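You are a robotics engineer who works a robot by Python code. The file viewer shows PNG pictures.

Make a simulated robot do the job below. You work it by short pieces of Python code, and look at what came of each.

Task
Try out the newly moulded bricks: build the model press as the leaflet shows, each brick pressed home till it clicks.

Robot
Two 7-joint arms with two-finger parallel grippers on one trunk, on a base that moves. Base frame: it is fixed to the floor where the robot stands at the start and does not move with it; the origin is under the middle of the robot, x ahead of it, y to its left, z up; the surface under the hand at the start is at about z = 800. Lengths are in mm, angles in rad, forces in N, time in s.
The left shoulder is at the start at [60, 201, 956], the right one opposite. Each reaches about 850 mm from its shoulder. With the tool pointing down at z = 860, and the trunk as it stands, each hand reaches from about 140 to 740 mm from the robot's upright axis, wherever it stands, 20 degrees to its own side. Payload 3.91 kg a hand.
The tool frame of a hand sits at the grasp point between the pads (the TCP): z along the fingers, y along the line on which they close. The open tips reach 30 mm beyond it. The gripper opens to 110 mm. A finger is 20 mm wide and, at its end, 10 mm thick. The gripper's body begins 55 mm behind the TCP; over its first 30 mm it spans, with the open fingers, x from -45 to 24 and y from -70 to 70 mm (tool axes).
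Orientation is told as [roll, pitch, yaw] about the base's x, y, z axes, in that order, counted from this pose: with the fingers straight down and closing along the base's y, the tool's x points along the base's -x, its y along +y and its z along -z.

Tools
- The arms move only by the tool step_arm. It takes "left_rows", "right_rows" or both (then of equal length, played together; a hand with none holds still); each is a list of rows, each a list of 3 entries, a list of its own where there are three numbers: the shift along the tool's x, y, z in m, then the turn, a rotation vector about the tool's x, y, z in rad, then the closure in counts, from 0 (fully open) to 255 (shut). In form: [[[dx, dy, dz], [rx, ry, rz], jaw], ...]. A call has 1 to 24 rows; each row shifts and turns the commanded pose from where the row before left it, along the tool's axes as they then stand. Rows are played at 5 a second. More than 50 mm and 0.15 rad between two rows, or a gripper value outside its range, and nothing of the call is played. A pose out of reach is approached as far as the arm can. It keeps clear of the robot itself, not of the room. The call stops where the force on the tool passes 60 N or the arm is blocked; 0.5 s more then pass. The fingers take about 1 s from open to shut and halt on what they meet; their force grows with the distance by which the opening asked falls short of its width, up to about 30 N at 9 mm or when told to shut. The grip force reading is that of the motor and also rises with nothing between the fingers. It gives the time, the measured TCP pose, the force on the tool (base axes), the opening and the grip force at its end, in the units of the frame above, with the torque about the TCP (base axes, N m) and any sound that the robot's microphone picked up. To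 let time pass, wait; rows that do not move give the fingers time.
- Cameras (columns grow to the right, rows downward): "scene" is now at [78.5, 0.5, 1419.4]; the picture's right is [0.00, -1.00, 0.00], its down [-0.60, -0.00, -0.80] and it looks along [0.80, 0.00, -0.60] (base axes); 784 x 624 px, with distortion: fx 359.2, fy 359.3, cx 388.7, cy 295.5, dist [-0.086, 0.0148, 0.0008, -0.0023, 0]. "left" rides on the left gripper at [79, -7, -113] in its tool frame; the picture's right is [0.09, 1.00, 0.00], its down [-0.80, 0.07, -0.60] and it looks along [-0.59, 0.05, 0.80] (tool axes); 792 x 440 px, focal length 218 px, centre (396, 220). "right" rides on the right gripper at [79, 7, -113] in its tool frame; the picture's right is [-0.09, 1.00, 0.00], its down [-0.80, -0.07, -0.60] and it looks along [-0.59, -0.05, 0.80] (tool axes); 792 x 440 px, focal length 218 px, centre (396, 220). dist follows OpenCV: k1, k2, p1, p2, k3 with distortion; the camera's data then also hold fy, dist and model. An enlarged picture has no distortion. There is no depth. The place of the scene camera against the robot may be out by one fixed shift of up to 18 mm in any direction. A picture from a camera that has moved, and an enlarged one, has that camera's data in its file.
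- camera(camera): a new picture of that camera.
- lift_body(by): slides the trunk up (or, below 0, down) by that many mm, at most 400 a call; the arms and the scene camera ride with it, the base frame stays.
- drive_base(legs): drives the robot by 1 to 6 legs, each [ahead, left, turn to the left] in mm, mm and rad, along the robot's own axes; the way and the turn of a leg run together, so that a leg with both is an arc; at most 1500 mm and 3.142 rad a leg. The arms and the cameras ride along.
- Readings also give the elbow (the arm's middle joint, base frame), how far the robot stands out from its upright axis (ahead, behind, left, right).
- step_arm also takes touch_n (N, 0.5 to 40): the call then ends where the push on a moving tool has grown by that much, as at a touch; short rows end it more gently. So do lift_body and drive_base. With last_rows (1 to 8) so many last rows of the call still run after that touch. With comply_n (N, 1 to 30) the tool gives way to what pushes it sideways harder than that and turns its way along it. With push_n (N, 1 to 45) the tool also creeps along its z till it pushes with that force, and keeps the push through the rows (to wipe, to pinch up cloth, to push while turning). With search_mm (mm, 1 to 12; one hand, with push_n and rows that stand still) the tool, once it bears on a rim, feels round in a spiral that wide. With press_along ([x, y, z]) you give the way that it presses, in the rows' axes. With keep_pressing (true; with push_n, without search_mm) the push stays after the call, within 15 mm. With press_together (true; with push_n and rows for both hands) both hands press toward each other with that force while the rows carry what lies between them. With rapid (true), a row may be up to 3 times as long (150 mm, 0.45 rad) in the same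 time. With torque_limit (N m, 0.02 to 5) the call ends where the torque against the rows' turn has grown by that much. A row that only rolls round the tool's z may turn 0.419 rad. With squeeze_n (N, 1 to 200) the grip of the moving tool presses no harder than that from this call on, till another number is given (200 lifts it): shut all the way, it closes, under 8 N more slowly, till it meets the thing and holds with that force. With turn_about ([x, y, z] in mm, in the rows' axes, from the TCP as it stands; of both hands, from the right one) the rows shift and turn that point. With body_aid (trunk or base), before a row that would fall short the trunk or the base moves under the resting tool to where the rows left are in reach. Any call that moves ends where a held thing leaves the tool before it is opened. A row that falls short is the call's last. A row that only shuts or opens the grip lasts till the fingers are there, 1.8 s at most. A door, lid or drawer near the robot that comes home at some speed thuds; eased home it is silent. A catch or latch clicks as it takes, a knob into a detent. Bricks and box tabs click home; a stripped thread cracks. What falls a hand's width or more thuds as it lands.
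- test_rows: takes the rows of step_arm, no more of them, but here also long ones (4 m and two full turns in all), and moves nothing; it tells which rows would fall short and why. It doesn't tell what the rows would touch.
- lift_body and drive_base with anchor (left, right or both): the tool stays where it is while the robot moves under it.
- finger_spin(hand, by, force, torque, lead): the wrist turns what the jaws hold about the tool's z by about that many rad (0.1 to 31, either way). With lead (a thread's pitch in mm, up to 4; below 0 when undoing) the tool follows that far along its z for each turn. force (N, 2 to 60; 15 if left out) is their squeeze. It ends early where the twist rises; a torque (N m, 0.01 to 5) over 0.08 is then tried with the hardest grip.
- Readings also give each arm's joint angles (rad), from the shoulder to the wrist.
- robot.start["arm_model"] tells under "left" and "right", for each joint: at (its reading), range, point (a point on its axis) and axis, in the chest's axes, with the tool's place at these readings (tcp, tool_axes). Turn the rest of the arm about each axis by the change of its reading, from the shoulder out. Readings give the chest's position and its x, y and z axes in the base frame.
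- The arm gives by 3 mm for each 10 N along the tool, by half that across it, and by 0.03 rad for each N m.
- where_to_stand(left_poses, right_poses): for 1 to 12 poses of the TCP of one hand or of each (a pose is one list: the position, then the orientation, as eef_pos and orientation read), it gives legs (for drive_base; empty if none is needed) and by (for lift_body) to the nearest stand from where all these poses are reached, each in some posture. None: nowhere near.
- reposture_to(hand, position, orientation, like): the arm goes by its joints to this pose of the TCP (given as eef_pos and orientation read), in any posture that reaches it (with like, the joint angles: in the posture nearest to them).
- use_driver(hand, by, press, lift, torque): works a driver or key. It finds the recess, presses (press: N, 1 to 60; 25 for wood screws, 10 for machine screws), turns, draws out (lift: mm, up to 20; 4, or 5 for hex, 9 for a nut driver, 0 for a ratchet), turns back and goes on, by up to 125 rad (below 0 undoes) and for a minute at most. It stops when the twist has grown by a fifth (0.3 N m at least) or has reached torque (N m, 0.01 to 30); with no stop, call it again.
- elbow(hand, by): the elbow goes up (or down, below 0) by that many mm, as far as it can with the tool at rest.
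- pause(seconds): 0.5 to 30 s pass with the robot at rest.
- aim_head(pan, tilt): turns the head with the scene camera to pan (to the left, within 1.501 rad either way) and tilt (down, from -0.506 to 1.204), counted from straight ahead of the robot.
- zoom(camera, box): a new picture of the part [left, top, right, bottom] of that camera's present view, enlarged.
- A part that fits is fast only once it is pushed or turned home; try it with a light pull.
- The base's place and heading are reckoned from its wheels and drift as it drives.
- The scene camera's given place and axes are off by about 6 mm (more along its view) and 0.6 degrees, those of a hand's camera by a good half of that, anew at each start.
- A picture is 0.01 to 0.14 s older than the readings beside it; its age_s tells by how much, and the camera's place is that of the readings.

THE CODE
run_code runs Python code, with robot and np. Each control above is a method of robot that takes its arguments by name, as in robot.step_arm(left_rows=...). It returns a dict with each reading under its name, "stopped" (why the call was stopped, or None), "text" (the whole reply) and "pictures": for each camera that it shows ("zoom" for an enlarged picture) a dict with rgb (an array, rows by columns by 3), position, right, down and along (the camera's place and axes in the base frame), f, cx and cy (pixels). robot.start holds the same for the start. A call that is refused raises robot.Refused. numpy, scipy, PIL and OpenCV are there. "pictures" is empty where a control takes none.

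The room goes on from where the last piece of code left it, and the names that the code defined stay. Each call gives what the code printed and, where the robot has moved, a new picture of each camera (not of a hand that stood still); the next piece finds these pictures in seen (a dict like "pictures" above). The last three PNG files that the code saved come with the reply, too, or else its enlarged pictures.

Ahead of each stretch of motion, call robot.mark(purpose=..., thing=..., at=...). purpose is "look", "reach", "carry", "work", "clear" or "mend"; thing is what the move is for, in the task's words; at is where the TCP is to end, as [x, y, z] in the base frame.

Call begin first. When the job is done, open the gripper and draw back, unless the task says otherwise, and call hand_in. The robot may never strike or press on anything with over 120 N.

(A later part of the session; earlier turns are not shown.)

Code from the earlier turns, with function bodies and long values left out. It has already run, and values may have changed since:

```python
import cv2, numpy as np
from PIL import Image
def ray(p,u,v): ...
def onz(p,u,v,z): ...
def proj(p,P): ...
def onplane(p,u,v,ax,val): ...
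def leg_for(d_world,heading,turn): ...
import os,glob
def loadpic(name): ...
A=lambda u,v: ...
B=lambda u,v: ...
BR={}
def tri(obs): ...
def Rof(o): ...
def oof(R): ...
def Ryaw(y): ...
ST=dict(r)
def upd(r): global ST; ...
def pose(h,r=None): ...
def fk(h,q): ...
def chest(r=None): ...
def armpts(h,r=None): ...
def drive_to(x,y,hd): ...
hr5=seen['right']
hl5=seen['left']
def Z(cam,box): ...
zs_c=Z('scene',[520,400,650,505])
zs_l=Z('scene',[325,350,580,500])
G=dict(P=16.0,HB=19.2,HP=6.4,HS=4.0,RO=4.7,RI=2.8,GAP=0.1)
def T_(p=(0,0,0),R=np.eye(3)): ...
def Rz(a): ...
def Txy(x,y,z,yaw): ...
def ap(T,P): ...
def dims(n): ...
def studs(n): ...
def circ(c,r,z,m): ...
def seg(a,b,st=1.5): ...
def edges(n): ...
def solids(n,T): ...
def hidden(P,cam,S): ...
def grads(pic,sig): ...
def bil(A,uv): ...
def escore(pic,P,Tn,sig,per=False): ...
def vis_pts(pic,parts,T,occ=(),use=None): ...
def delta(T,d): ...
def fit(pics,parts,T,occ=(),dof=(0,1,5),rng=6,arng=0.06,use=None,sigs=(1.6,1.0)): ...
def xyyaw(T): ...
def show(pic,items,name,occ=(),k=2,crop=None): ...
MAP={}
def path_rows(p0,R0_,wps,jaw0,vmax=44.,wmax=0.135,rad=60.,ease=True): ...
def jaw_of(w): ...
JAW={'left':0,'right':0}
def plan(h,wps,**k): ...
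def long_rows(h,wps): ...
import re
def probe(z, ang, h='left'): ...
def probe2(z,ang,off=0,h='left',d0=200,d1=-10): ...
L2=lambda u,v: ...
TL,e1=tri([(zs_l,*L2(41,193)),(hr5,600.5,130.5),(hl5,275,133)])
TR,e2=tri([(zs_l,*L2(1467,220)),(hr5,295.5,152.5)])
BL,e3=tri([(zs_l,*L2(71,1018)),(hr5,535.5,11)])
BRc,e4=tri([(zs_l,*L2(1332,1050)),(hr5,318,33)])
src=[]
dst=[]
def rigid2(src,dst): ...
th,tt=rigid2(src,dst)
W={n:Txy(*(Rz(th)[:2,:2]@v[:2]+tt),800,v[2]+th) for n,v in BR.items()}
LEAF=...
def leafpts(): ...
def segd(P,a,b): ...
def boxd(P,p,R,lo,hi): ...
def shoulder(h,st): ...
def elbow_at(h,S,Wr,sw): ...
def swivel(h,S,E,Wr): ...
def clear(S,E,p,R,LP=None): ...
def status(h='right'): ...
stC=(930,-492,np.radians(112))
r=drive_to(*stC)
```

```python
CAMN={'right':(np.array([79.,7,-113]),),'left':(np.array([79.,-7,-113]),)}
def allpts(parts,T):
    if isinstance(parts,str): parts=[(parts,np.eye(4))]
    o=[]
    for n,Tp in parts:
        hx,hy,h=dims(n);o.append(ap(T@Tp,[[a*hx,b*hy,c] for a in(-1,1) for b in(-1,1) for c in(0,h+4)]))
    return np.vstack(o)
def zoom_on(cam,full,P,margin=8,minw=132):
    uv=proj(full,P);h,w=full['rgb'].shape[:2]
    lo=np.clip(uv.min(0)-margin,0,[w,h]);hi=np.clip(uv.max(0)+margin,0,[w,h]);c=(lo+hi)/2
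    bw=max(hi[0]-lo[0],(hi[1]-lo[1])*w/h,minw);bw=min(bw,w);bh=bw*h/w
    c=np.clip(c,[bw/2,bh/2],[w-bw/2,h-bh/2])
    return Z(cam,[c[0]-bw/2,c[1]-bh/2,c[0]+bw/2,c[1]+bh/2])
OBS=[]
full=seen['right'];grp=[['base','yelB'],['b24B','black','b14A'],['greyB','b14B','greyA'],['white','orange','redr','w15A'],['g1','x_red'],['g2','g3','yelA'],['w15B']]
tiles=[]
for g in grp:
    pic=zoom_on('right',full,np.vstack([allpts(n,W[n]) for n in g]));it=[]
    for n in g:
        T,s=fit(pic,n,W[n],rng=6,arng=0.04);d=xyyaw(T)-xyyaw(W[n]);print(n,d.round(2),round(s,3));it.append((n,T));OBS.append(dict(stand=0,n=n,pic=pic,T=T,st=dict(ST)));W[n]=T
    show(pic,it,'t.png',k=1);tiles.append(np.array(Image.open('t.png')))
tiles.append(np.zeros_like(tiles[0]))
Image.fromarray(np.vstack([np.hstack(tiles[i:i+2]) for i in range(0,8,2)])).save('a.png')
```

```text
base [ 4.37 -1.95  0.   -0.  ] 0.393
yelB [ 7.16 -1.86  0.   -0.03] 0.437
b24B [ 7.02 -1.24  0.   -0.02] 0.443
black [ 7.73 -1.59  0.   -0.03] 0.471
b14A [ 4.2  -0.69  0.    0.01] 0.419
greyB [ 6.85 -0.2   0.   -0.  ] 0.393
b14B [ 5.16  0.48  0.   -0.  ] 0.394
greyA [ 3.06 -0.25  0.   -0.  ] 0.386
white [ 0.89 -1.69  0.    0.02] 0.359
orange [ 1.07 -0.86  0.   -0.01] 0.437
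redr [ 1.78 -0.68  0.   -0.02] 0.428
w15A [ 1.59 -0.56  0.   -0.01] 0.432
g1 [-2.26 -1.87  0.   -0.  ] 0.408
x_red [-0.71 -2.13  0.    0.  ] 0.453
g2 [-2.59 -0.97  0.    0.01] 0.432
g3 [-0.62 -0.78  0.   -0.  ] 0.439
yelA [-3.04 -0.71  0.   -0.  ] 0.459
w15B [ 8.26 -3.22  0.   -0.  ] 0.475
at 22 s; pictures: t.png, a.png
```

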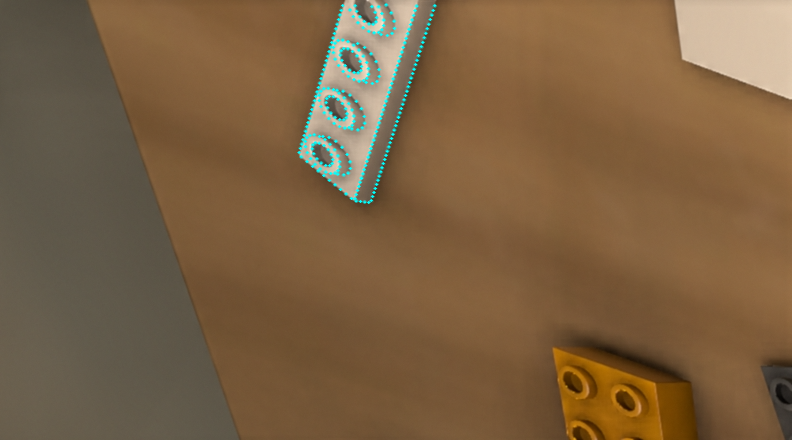

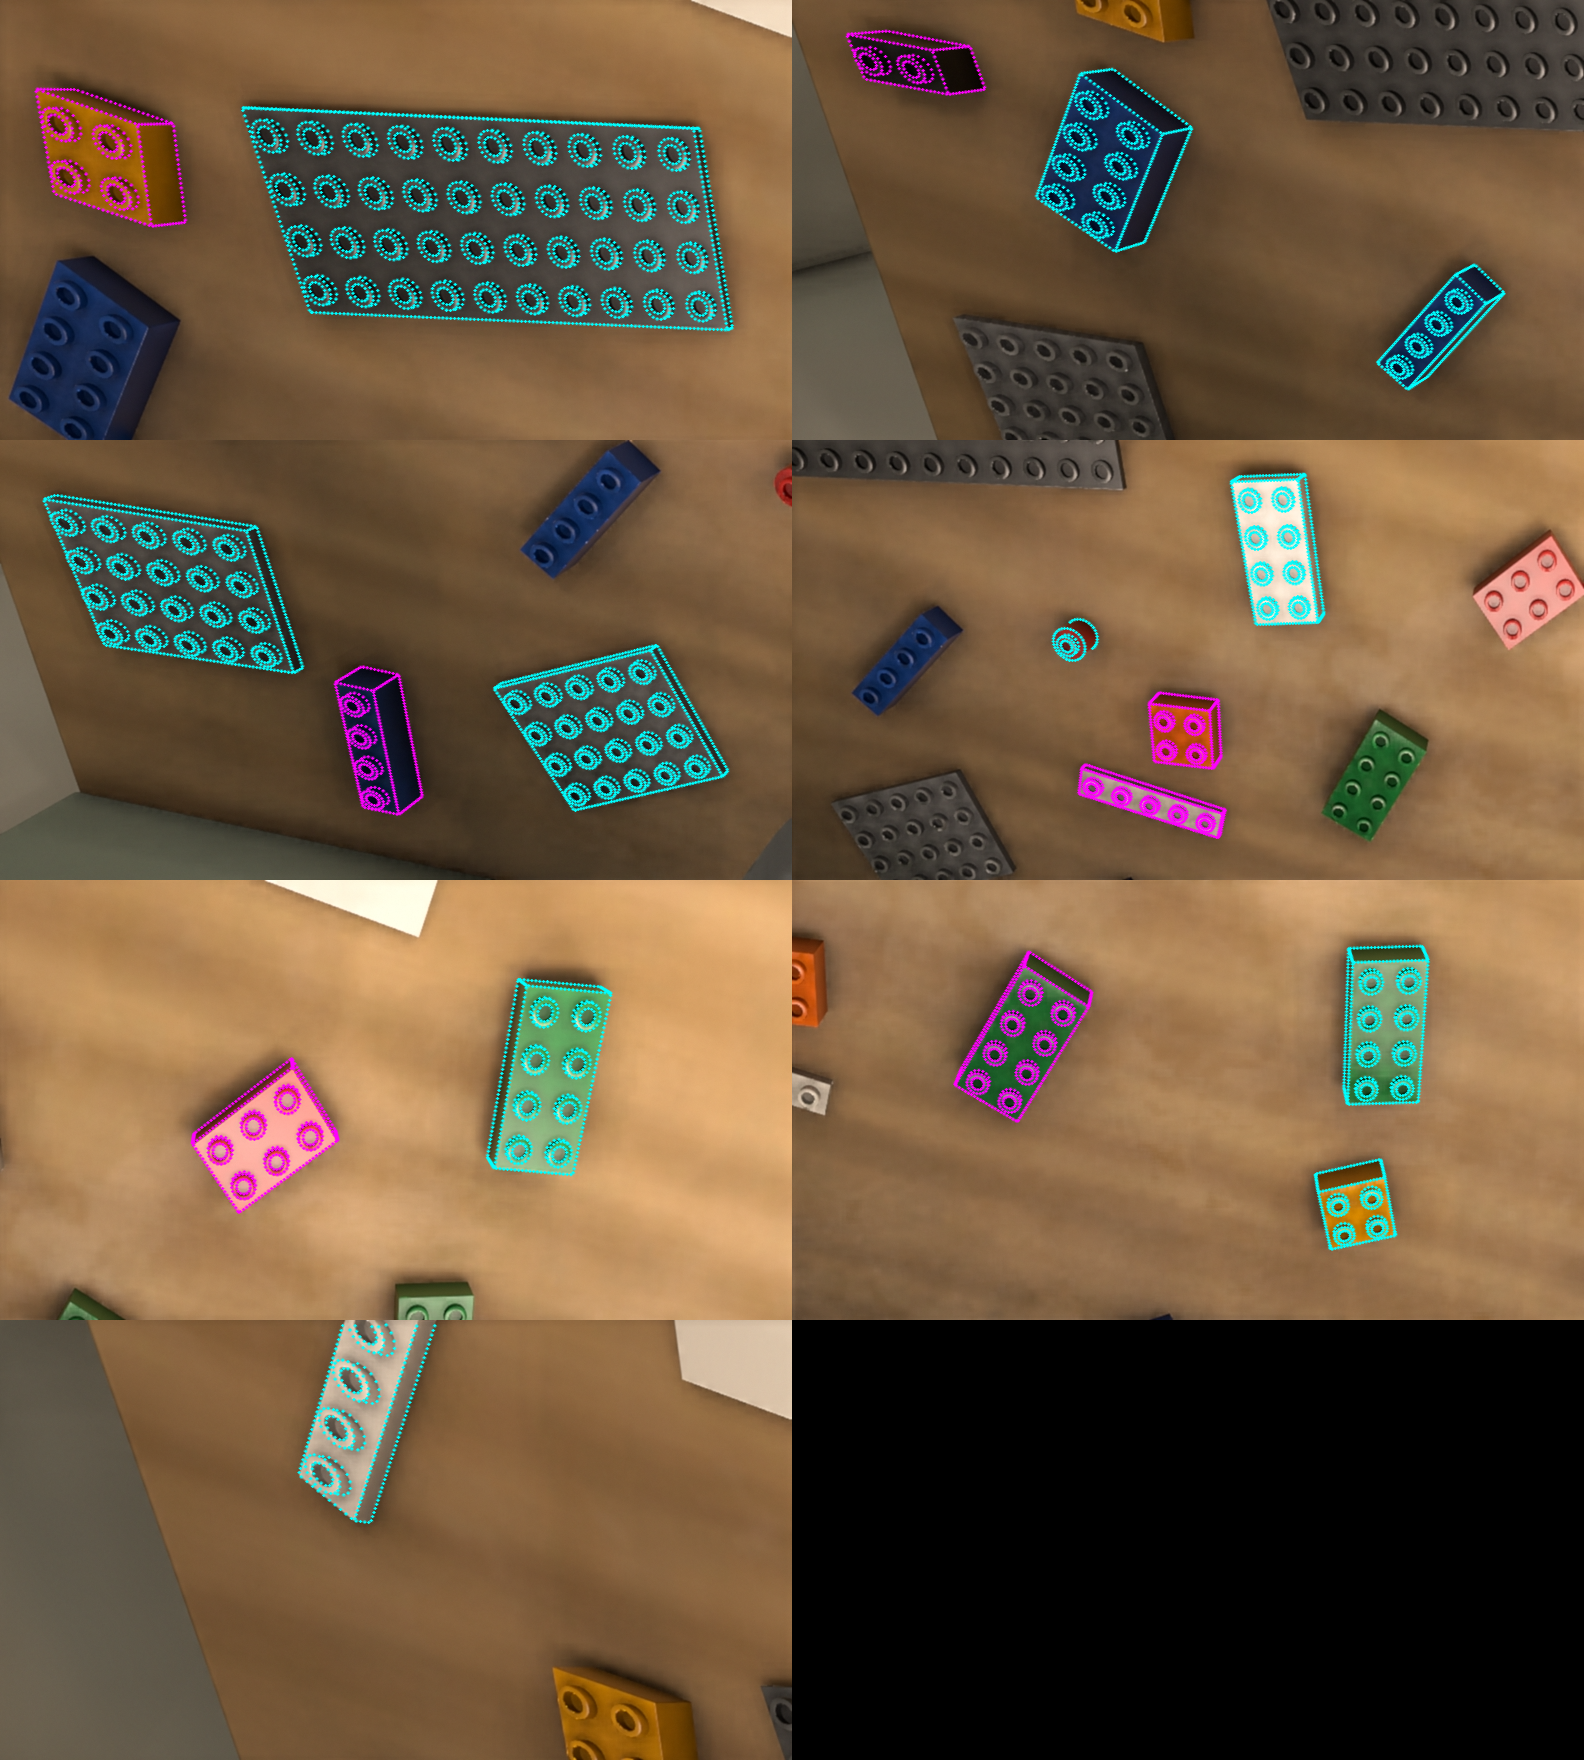

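```python
def pathclear(h,ps,sws=(0.2,0.7)):
    pts,_,_=armpts(h);S=pts[1];LP=leafpts();m={}
    for p,R in ps:
        for sw in sws:
            E=elbow_at(h,S,p-205*R[:,2],sw)
            if E is None: m['reach']=-1;continue
            for k,v in clear(S,E,p,R,LP).items(): m[k]=min(m.get(k,999),round(v))
    return m
def run(h,rows,**k):
    r=None
    for i in range(0,len(rows),24):
        r=upd(robot.step_arm(**{h+'_rows':rows[i:i+24]},**k));JAW[h]=rows[min(i+23,len(rows)-1)][2]
        extra=[l for l in r['text'].split('\n') if not re.match(r'(t|left_|right_|trunk|robot x|stands|chest|head)',l)]
        if r['stopped'] or extra: print('>>',r['stopped'],extra)
        if r['stopped']: break
    return r
def go(h,wps,minclear=15,vmax=44.,rad=60.,**k):
    rows,ps=plan(h,wps,vmax=vmax,rad=rad);m=pathclear(h,ps)
    t=robot.test_rows(**{h+'_rows':rows[:24]})['text']
    print(len(rows),'rows',m,t)
    assert min(m.values())>=minclear and t.startswith('every'), 'not run'
    return run(h,rows,**k)
b=xyyaw(W['base'])
rows,ps=plan('right',[((1165,5,1150),Ryaw(3.1),50),((b[0],b[1],895),Ryaw(np.pi+b[3]),jaw_of(86))],rad=120)
print(len(rows),pathclear('right',ps))
lrows,lps=plan('left',[((425,-345,1150),Ryaw(2.3),0)],vmax=20)
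print(len(lrows))
lrows+= [[[0,0,0],[0,0,0],0]]*(len(rows)-len(lrows))
t=robot.test_rows(right_rows=rows,left_rows=lrows)['text'];print(t)
assert t.startswith('every') and len(lrows)==len(rows)
robot.mark(purpose='reach',thing='base plate',at=[b[0],b[1],895])
r=upd(robot.step_arm(right_rows=rows,left_rows=lrows));JAW['right']=rows[-1][2]
print(r['text']);status()
```

```text
16 {'up': 151, 'fore': 66, 'wrist': 78, 'body': 59, 'cam': 115, 'fing': 61}
13
every row is in reach
t: 26.8
left_eef_pos: [426.2, -347.5, 1150.6]
left_orientation: [-0.002, 0.005, 2.301]
left_contact_force: [0.2, 0.6, 0.8]
left_wrist_torque: [0.01, 0.0, -0.03]
left_width: 110.0
left_grasp_force: 0.1
left_joint angles: [0.166, -0.045, -0.269, 1.815, -0.346, 1.239, 0.002]
left_elbow: [622.6, -568.1, 1461.7]
right_eef_pos: [1203.7, -7.8, 895.4]
right_orientation: [0.003, -0.003, -2.878]
right_contact_force: [0.7, -1.1, 0.3]
right_wrist_torque: [0.03, -0.03, 0.01]
right_width: 86.1
right_grasp_force: 0.0
right_joint angles: [0.538, 0.557, -0.182, 1.93, -0.387, 0.473, -1.803]
right_elbow: [1205.6, -146.8, 1378.1]
left joints allow a turn about the tool's z of: [2.967, -2.967]
right joints allow a turn about the tool's z of: [6.109, -1.745]
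trunk travel left (down, up): [-585.0, 5.0]
robot x, y, heading: [929.8, -494.2, 1.961]
stands out: [406.0, 287.0, 482.0, 537.0]
chest position: [930.6, -491.3, 1141.2]
chest axes: [[-0.3757, 0.9267, -0.0012], [-0.9267, -0.3757, 0.0002], [-0.0003, 0.0012, 1.0]]
head pan, tilt: [0.0, 0.798]
right t 26.8 tcp [1203.7   -7.8  895.4] ori [0.003, -0.003, -2.878] F [0.7, -1.1, 0.3] w 86.1 gf 0.0 
  q [0.538, 0.557, -0.182, 1.93, -0.387, 0.473, -1.803] swivel 0.18 chest z 1141.2 {'up': 156, 'fore': 74, 'wrist': 77, 'body': 76, 'cam': 120, 'fing': 59}
at 27 s; pictures: scene, right, left
```

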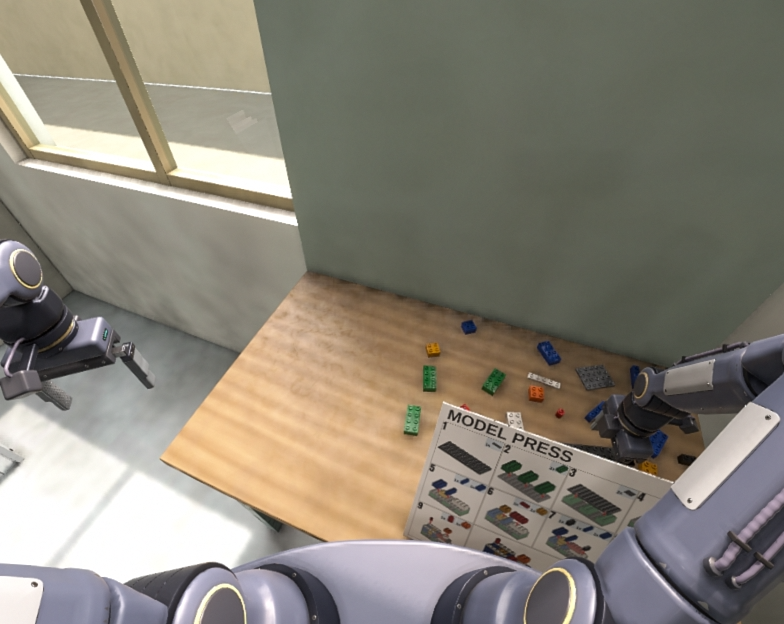

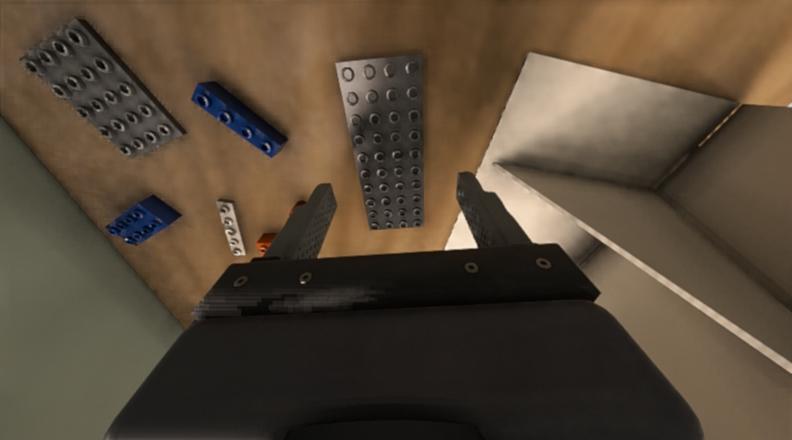

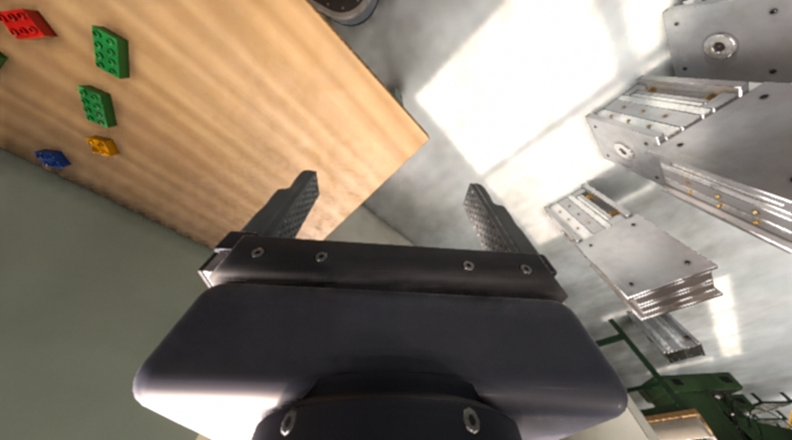

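```python
full=seen['right'];p,R=pose('right');print(R.T@(full['position']-p),R.T@full['right'],R.T@full['along'])
zb1=Z('right',[290,45,470,145]);zb2=Z('right',[300,135,480,235]);zf1=Z('right',[245,170,377,244]);zf2=Z('right',[425,165,557,239])
zb3=Z('right',[170,75,320,160]);zb4=Z('right',[0,10,270,160])
ST1=dict(ST)
Tb,s=fit([zb1,zb2],'base',W['base'],rng=6,arng=0.02);print(xyyaw(Tb),s)
Tb,s=fit([zb1,zb2],'base',Tb,rng=0,dof=range(6),sigs=(2,1.3));print(xyyaw(Tb),Tb[:3,2],s)
show(zb1,[('base',Tb)],'a.png');show(zb2,[('base',Tb)],'b.png')
Image.fromarray(np.hstack([zf1['rgb'],zf2['rgb']])).point(lambda v:int(255*(v/255)**0.55)).save('c.png')
```

```text
[  75.30864268    6.35384465 -112.20787404] [-8.77874798e-02  9.96143061e-01 -7.48233437e-04] [-0.59159501 -0.05158087  0.80452728]
[ 1.19908266e+03 -2.71365804e+00  8.00000000e+02  2.59930714e-01] 0.309746421945784
[ 1.19918720e+03 -2.69146305e+00  8.03779348e+02  2.60977655e-01] [0.00127663 0.00157553 0.99999794] 0.4545667773549945
at 27 s; pictures: a.png, b.png, c.png
```

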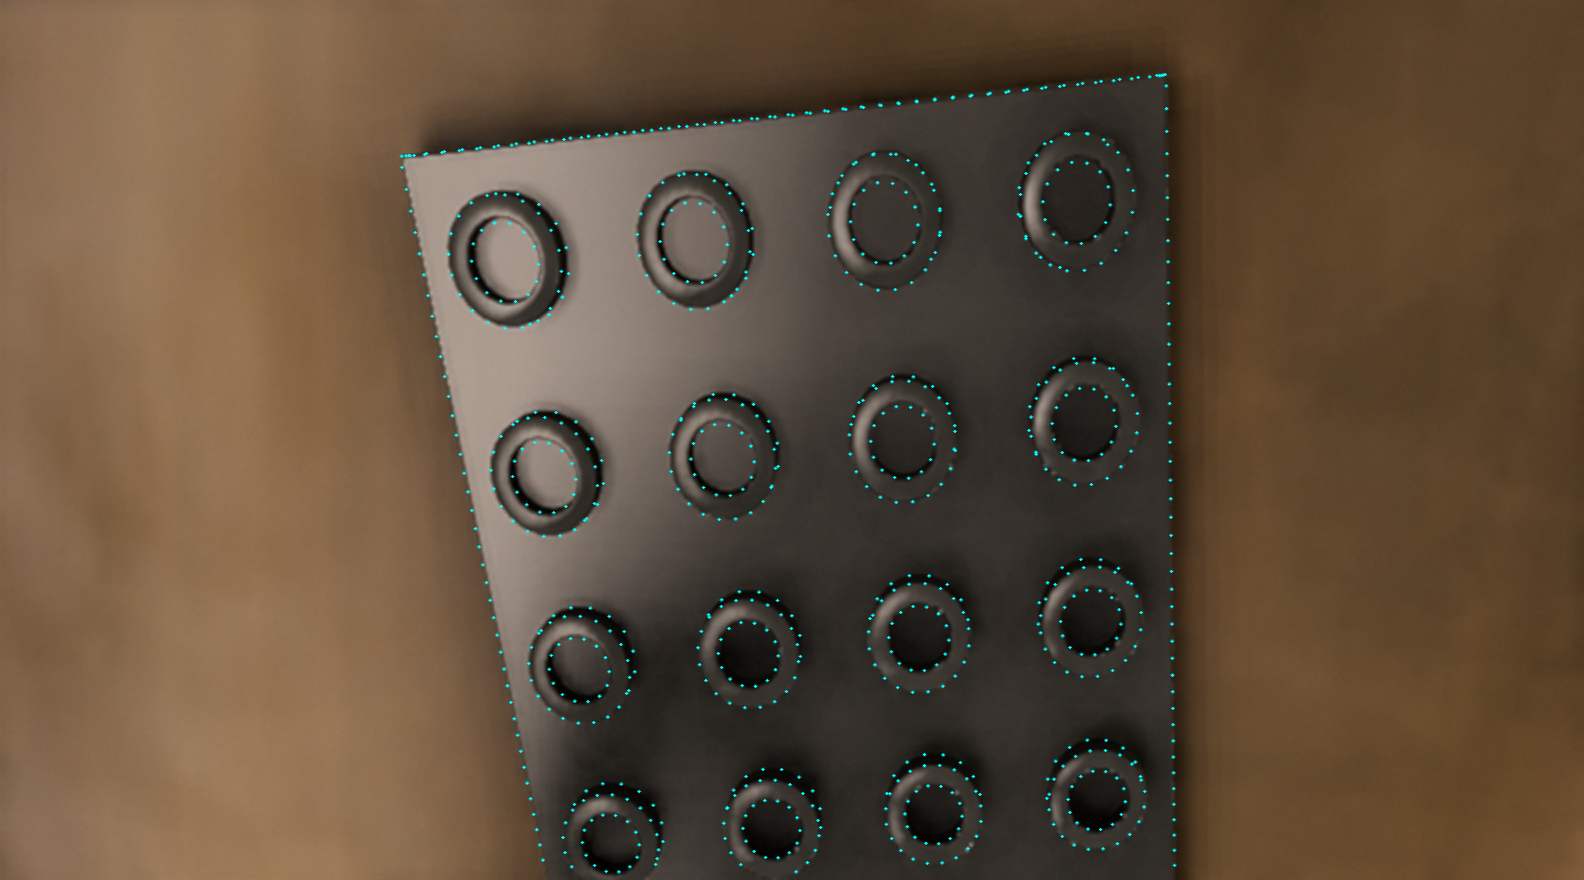

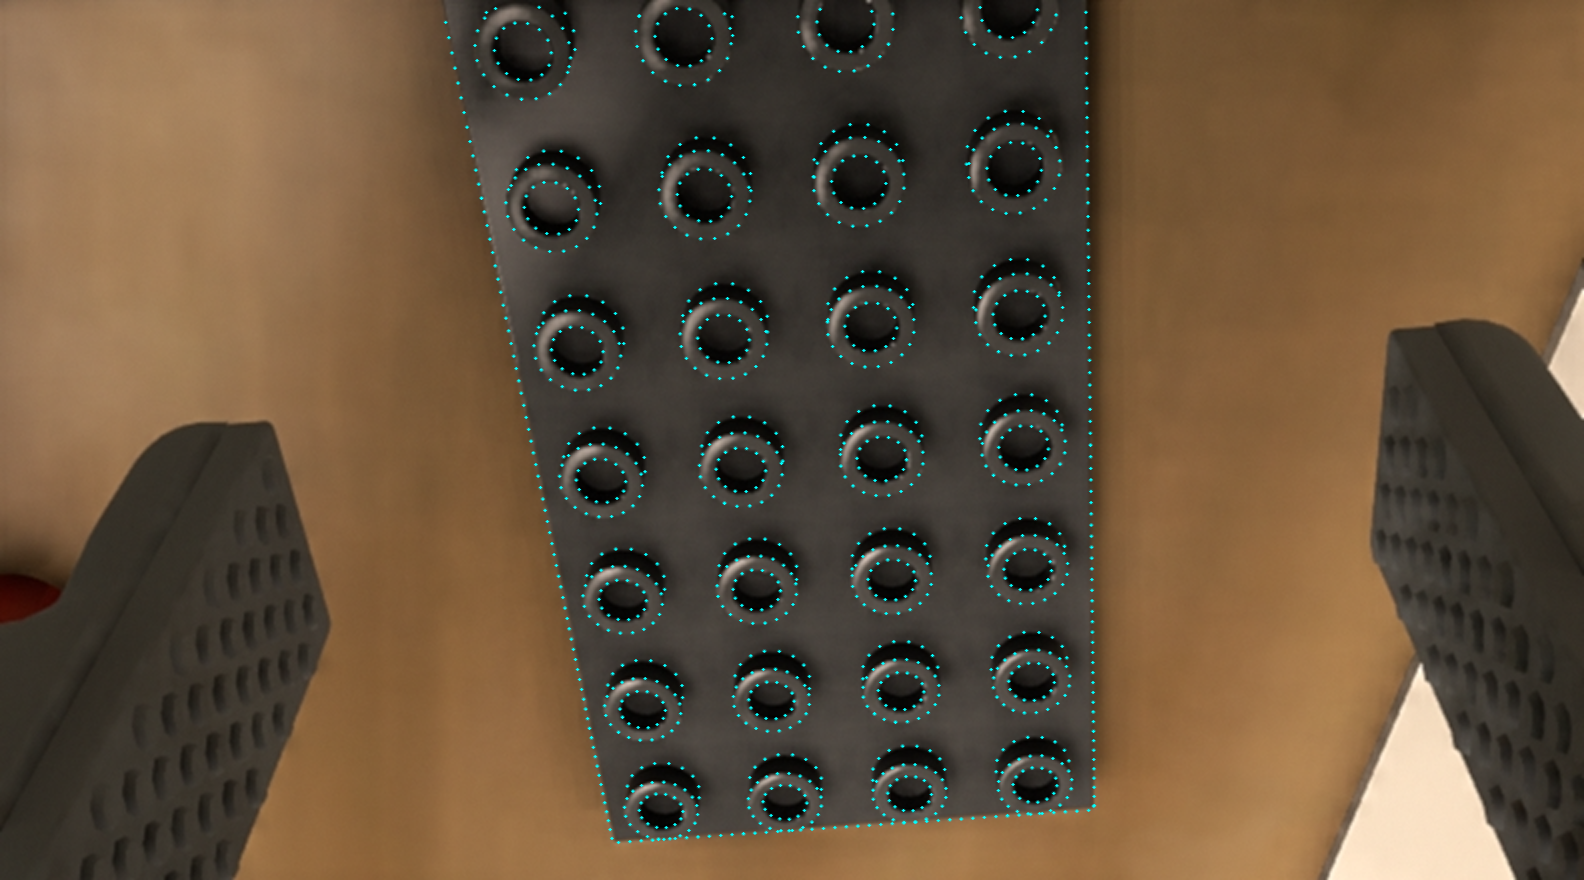

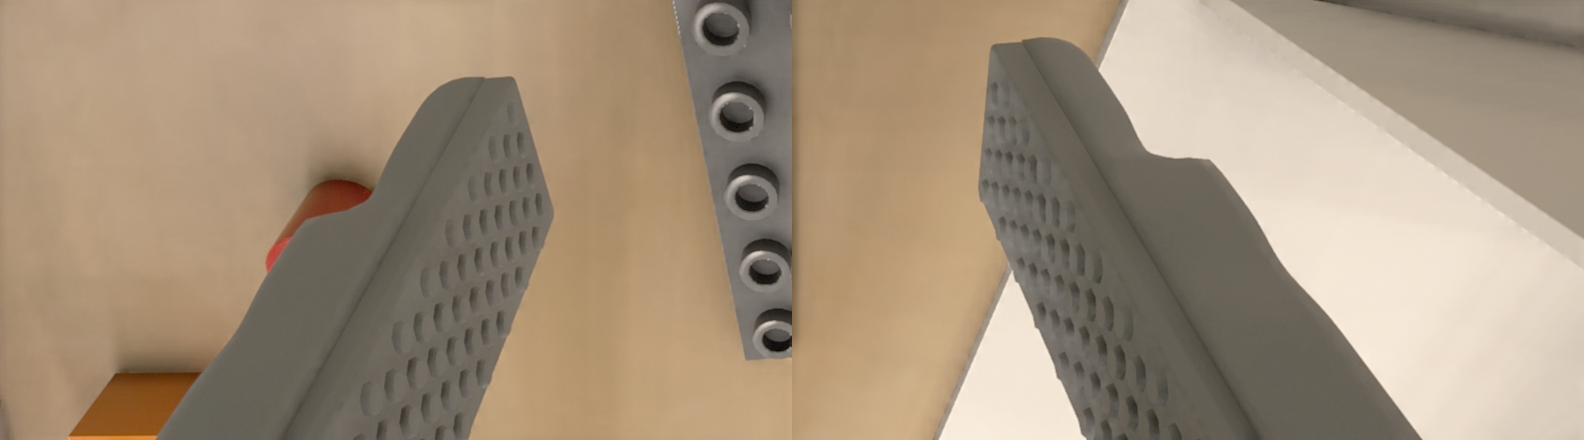

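```python
def nomR(h):
    p,R=pose(h,robot.start);c=robot.start['pictures'][h]
    M=np.stack([R.T@c['right'],R.T@c['down'],R.T@c['along']],1);u,_,vt=np.linalg.svd(M);return u@vt
CAL={'right':T_((79,7,-113),nomR('right'))}
print(CAL['right'].round(4))
def placed(pic,Tc):
    q={k:v for k,v in pic.items() if not isinstance(k,tuple) or True}
    q.update(position=Tc[:3,3],right=Tc[:3,0],down=Tc[:3,1],along=Tc[:3,2]);return q
a=placed(zf1,CAL['right']);b_=placed(zf2,CAL['right'])
for pic,uv in ((a,(515,77)),(a,(554,214)),(b_,(199,45)),(b_,(187,194))): print(onz(pic,*uv,30).round(2))
# sizes
Tq,s=fit(zb3,'b14A',Txy(*xyyaw(W['b14A'])[:2]+[-3,3],803.8,xyyaw(W['b14A'])[3]),rng=6,arng=0.04);print(xyyaw(Tq),s)
Tg,s=fit(zb4,'greyA',Txy(*xyyaw(W['greyA'])[:2]+[-3,3],803.8,xyyaw(W['greyA'])[3]),rng=6,arng=0.04);print(xyyaw(Tg),s)
for key,vals,pics,n,T0 in (('HS',(3.2,3.6,4,4.4,4.8),[zb1,zb2],'base',Tb),('RO',(4.5,4.7,4.9),[zb1,zb2],'base',Tb),('RI',(2.8,3.0,3.2,3.4),[zb1,zb2],'base',Tb),('GAP',(0,.1,.2,.3),[zb1,zb2],'base',Tb),('HB',(18.4,18.8,19.2,19.6,20),[zb3],'b14A',Tq),('HP',(5.6,6,6.4,6.8,7.2),[zb4],'greyA',Tg)):
    old=G[key];o=[]
    for v in vals:
        G[key]=v;T,s=fit(pics,n,T0,rng=0,dof=(0,1,2,5),sigs=(2,1.2));o.append((v,round(s,4),round(T[2,3],2)))
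    G[key]=old;print(key,[(a,float(b),float(c)) for a,b,c in o])
show(zb3,[('b14A',Tq)],'a.png');show(zb4,[('greyA',Tg)],'b.png')
```

```text
[[-8.820e-02 -7.999e-01 -5.936e-01  7.900e+01]
 [ 9.961e-01 -7.150e-02 -5.170e-02  7.000e+00]
 [-1.100e-03 -5.958e-01  8.031e-01 -1.130e+02]
 [ 0.000e+00  0.000e+00  0.000e+00  1.000e+00]]
[ 10.86 -46.23  30.  ]
[ -9.08 -46.4   30.  ]
[10.85 44.86 30.  ]
[-9.65 44.98 30.  ]
[1215.05067617  121.41462711  803.8          -2.18100998] 0.4786438073059732
[1.21180002e+03 2.26801817e+02 8.03800000e+02 5.25857674e-01] 0.43276797194409866
HS [(3.2, 0.4354, 804.33), (3.6, 0.4465, 804.09), (4, 0.4539, 803.8), (4.4, 0.458, 803.52), (4.8, 0.4565, 803.26)]
RO [(4.5, 0.4503, 803.67), (4.7, 0.4539, 803.8), (4.9, 0.4279, 803.87)]
RI [(2.8, 0.4539, 803.8), (3.0, 0.463, 803.85), (3.2, 0.4588, 803.86), (3.4, 0.4376, 803.76)]
GAP [(0, 0.4498, 803.62), (0.1, 0.4539, 803.8), (0.2, 0.4561, 803.89), (0.3, 0.4566, 804.07)]
HB [(18.4, 0.5034, 804.57), (18.8, 0.5082, 804.03), (19.2, 0.5046, 803.33), (19.6, 0.4925, 802.75), (20, 0.4743, 802.27)]
HP [(5.6, 0.4473, 805.35), (6, 0.4511, 804.86), (6.4, 0.45, 804.34), (6.8, 0.4462, 803.89), (7.2, 0.4412, 803.5)]
at 27 s; pictures: a.png, b.png
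```

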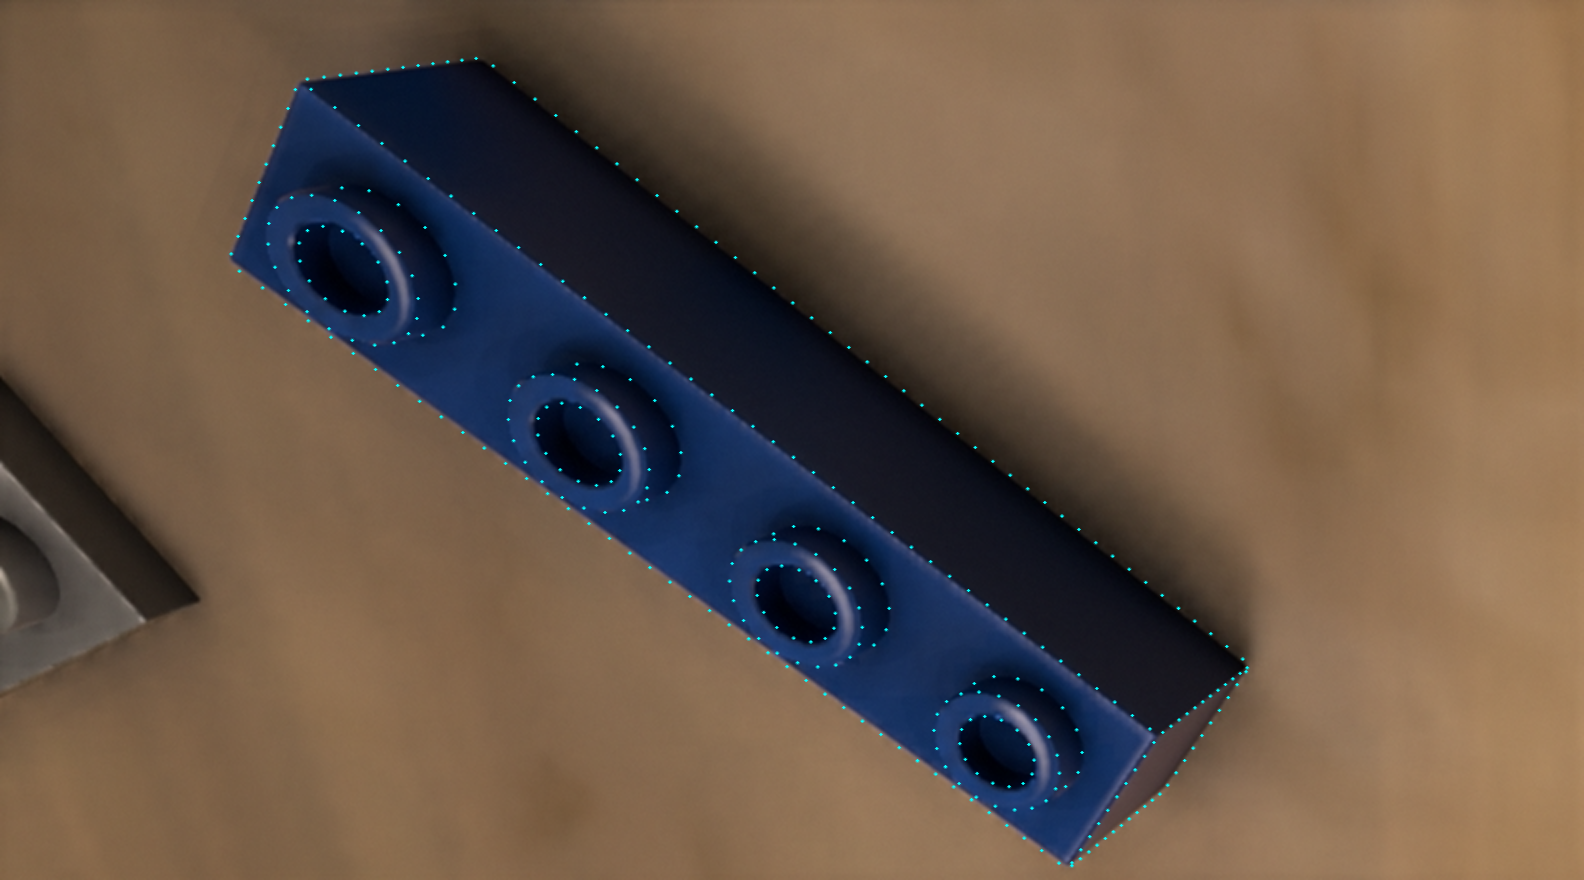

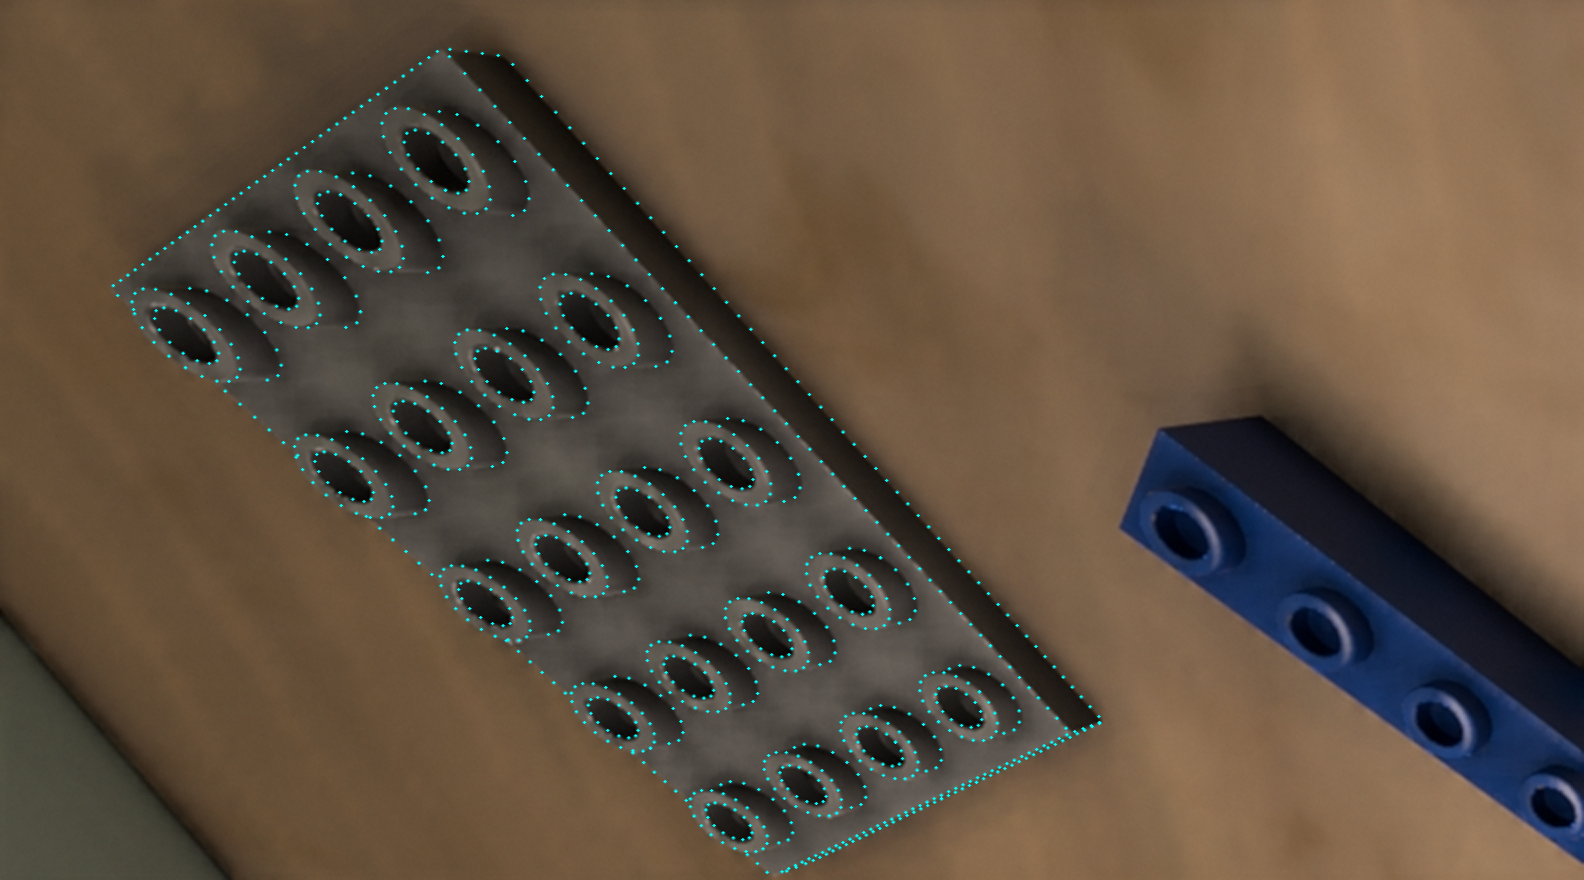

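```python
G.update(HS=4.5,RO=4.65,RI=3.05,GAP=0.2)
CAL['right'][:3,3]=(75.8,7.5,-108.7)
def Ttool(h='right',r=None): return T_(*pose(h,r))
def cam(pic,r=None,h='right'):
    q=placed(pic,Ttool(h,r)@CAL[h]);q['given']=(pic['position'],pic['along']);return q
def hand_occ(h='right',r=None):
    r=r or ST;T=Ttool(h,r);w=r[h+'_width']/2
    return [('box',T,np.array([-11.5,w+.3,-55]),np.array([11.5,w+13,31])),('box',T,np.array([-11.5,-w-13,-55]),np.array([11.5,-w-.3,31])),
            ('box',T,np.array([-11.5,w+.3,-55]),np.array([11.5,w+18,8])),('box',T,np.array([-11.5,-w-18,-55]),np.array([11.5,-w-.3,8])),
            ('box',T,np.array([-30,-72,-105]),np.array([26,72,-52]))]
Tb0=Tb.copy();Tb0[:3,:3]=Rz(0.261);Tb0[:3,3]+=(np.array(cam(zb1)['position'])-zb1['position'])
Tb,s=fit([cam(zb1),cam(zb2)],'base',Tb0,occ=hand_occ(),rng=0,dof=(0,1,2,5),sigs=(3,2,1.2));print(xyyaw(Tb).round(3),s)
b=xyyaw(Tb);ZT=b[2]
robot.mark(purpose='reach',thing='base plate',at=[b[0],b[1],ZT+30.5])
r=go('right',[((b[0],b[1],ZT+30+6),Ryaw(np.pi+b[3]),jaw_of(80))],vmax=25)
status()
r=run('right',[[[0,0,0.001],[0,0,0],JAW['right']]]*11,touch_n=3)
status()
```

```text
[ 1.199634e+03 -3.805000e+00  8.005420e+02  2.600000e-01] 0.4714394494502149
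4 rows {'up': 127, 'fore': 41, 'wrist': 78, 'body': 69, 'cam': 124, 'fing': 25} every row is in reach
>> None ["right joints allow a turn about the tool's z of: [6.109, -1.745]"]
right t 28.3 tcp [1198.6   -4.3  841.2] ori [-0.013, 0.007, -2.887] F [0.0, -2.6, 7.7] w 83.5 gf 0.1 
  q [0.548, 0.721, -0.209, 1.89, -0.41, 0.326, -1.756] swivel 0.14 chest z 1141.6 {'up': 137, 'fore': 58, 'wrist': 79, 'body': 70, 'cam': 130, 'fing': 26}
>> stopped in row 1 (right hand): the force on the tool changed by as much as was asked; the commanded pose now lies on the row's line, as far along as the tool got ["right joints allow a turn about the tool's z of: [6.109, -1.745]", "stopped in row 1 (right hand): the force on the tool changed by as much as was asked; the commanded pose now lies on the row's line, as far along as the tool got"]
right t 29.1 tcp [1198.1   -2.5  840.2] ori [-0.015, 0.003, -2.886] F [0.1, -0.7, 3.4] w 79.5 gf 0.1 
  q [0.55, 0.721, -0.208, 1.892, -0.412, 0.323, -1.756] swivel 0.14 chest z 1141.5 {'up': 136, 'fore': 59, 'wrist': 80, 'body': 71, 'cam': 131, 'fing': 28}
at 29 s; pictures: scene, right
```

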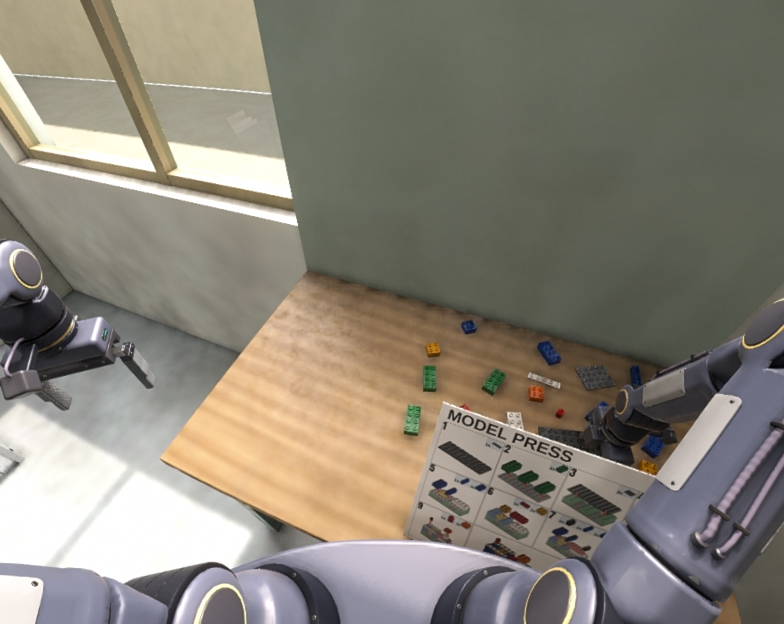

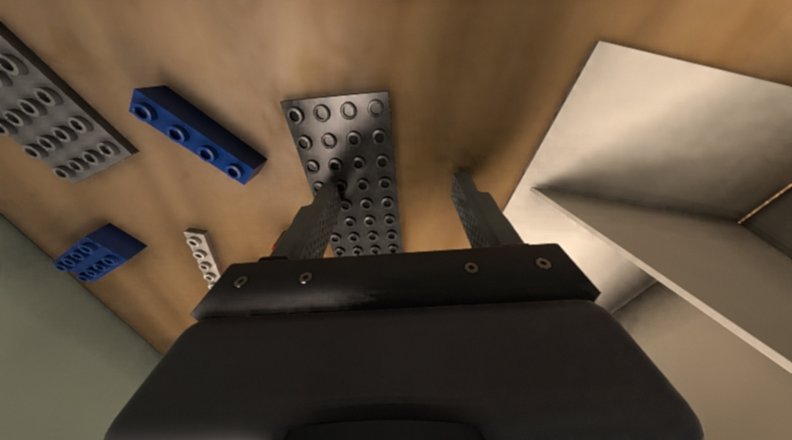

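```python
full=seen['right'];fullc=cam(full)
zc1=cam(Z('right',[200,80,520,258]));zc2=cam(Z('right',[110,80,290,190]))
print(zc1['given'][0],zc1['position'])
Tq1=Tq.copy();Tq1[:3,3]+=[0.5,-1.1,-3.3]
T,s=fit(zc2,'b14A',Tq1,rng=8,arng=0.04,dof=(0,1,2,5));print(xyyaw(Tq1).round(2),xyyaw(T).round(2),s)
show(zc2,[('b14A',T)],'b.png',k=1)
Tn=Tb.copy();Tn[:3,3]+=Tb[:3,1]*22
Tn,s=fit(zc1,'base',Tn,occ=hand_occ(),rng=8,arng=0.15,dof=(0,1,2,5));print(xyyaw(Tn).round(2),s)
show(zc1,[('base',Tn)],'a.png',occ=hand_occ())
rows,ps=path_rows(*pose('right',ST1),[((b[0],b[1],ZT+30+6),Ryaw(np.pi+b[3]),jaw_of(80))],jaw_of(86),vmax=25);print(rows)
```

```text
[1275.3    8.1  952.1] [1273.43019332    7.74822561  949.00218677]
[1215.55  120.31  800.5    -2.18] [1213.68  120.37  799.88   -2.19] 0.5025883524332792
[1.18843e+03 2.68500e+01 8.00720e+02 2.50000e-01] 0.44605580463652217
[[[-0.0005207657953101697, -0.0009794829687864222, 0.011317493947136704], [0.0005779846633684405, 0.0005758593217513072, 0.000709312058013458], 59], [[-0.001055950926204541, -0.0019451392240202301, 0.02263551222334839], [0.0011559693267368808, 0.0011517186435026155, 0.0014186241160268776], 64], [[-0.0008135707790340901, -0.0014380906835603138, 0.01697738399593765], [0.0008669769950526621, 0.0008637889826269623, 0.0010639680870202135], 68], [[-0.00038722024879123536, -0.0006638320380498049, 0.00792302666563374], [0.0004045892643579084, 0.0004031015252259151, 0.0004965184406094132], 70]]
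at 29 s; pictures: b.png, a.png
```

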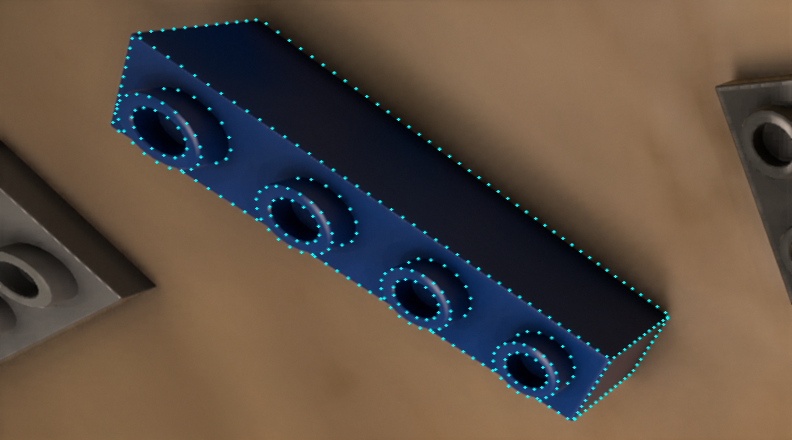

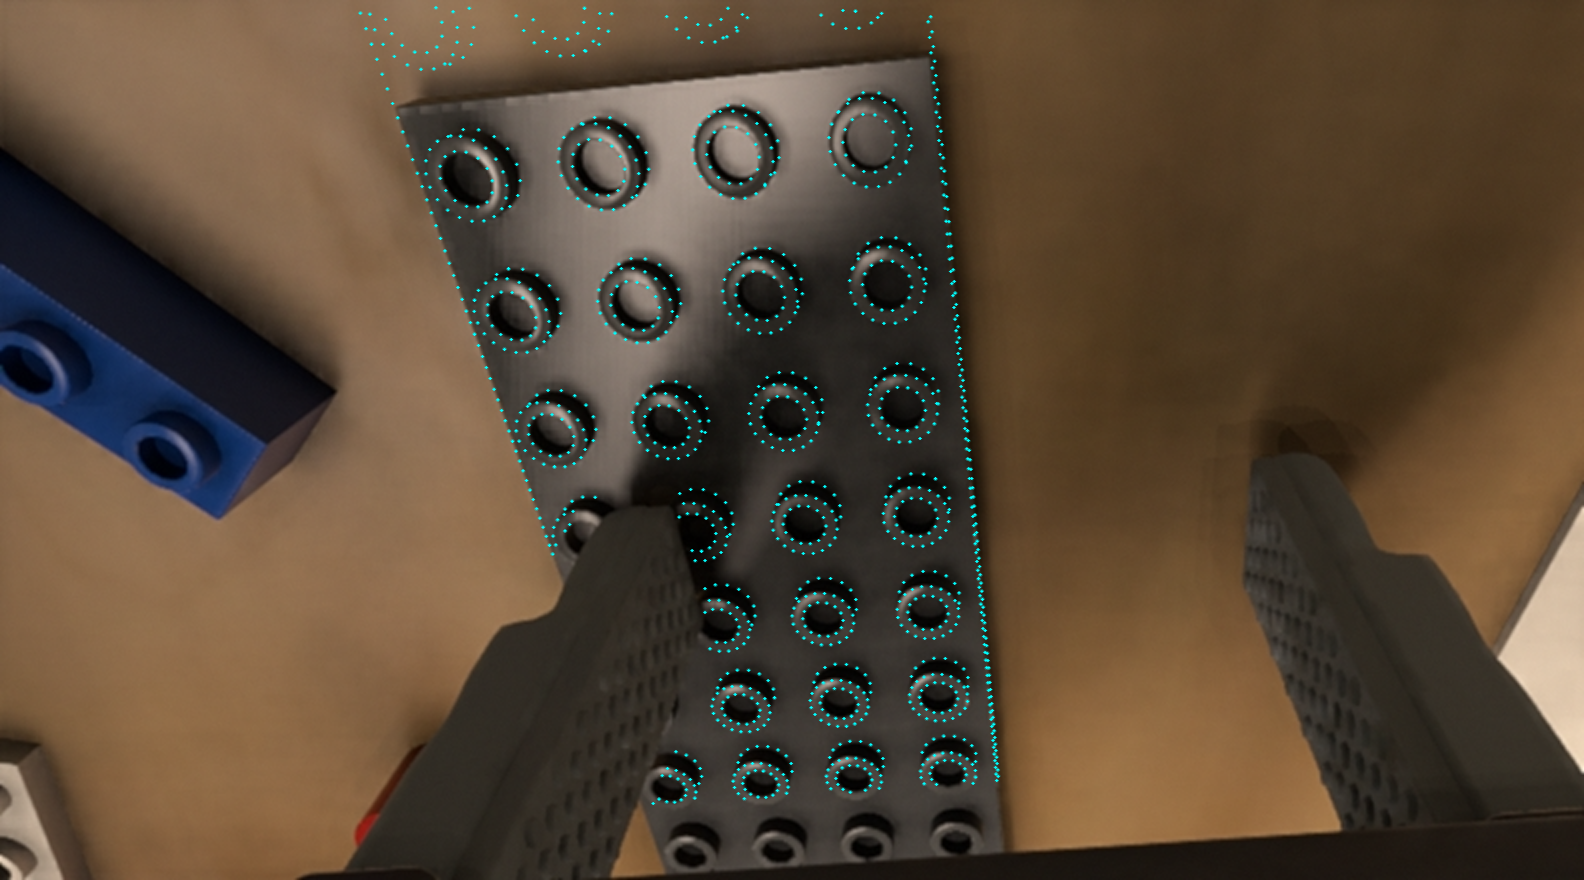

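```python
print(r['text'])
fs=sorted(glob.glob('pics/*_scene.png'));print(fs[-4:])
fr=sorted(glob.glob('pics/*_right.png'));print(fr[-4:])
sa=loadpic(fs[-2][5:-4]);sb=loadpic(fs[-1][5:-4])
ha=loadpic(fr[-2][5:-4]);hb=loadpic(fr[-1][5:-4])
print(onz(cam(ha,ST1),528,52,803).round(1),onz(cam(hb),600,41,803).round(1))
print(onz(cam(ha,ST1),492,163,803).round(1),onz(cam(hb),531,187,803).round(1))
box=(390,300,740,560)
Image.fromarray(np.vstack([np.array(Image.fromarray(s['rgb']).crop(box).resize((1050,780),Image.LANCZOS)) for s in (sa,sb)])).save('a.png')
```

```text
t: 29.1
left_eef_pos: [425.6, -346.8, 1151.1]
left_orientation: [-0.002, 0.004, 2.301]
left_contact_force: [-0.6, 0.1, 0.1]
left_wrist_torque: [0.01, 0.01, 0.01]
left_width: 110.0
left_grasp_force: 0.1
left_joint angles: [0.166, -0.044, -0.269, 1.813, -0.346, 1.239, 0.0]
left_elbow: [622.2, -568.6, 1459.6]
right_eef_pos: [1198.1, -2.5, 840.2]
right_orientation: [-0.015, 0.003, -2.886]
right_contact_force: [0.1, -0.7, 3.4]
right_wrist_torque: [0.1, 0.04, 0.01]
right_width: 79.5
right_grasp_force: 0.1
right_joint angles: [0.55, 0.721, -0.208, 1.892, -0.412, 0.323, -1.756]
right_elbow: [1204.9, -109.7, 1339.0]
right joints allow a turn about the tool's z of: [6.109, -1.745]
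trunk travel left (down, up): [-585.0, 5.0]
robot x, y, heading: [929.7, -494.2, 1.961]
stands out: [411.0, 287.0, 483.0, 534.0]
chest position: [929.8, -490.4, 1141.5]
chest axes: [[-0.3758, 0.9267, -0.0012], [-0.9267, -0.3758, 0.0], [-0.0004, 0.0011, 1.0]]
head pan, tilt: [0.0, 0.798]
stopped in row 1 (right hand): the force on the tool changed by as much as was asked; the commanded pose now lies on the row's line, as far along as the tool got
['pics/081_scene.png', 'pics/083_scene.png', 'pics/093_scene.png', 'pics/103_scene.png']
['pics/081_right.png', 'pics/083_right.png', 'pics/093_right.png', 'pics/103_right.png']
[1299.2  -90.3  803. ] [1297.8  -92.3  803. ]
[1215.  -101.2  803. ] [1214.4 -101.8  803. ]
at 29 s; pictures: a.png
```

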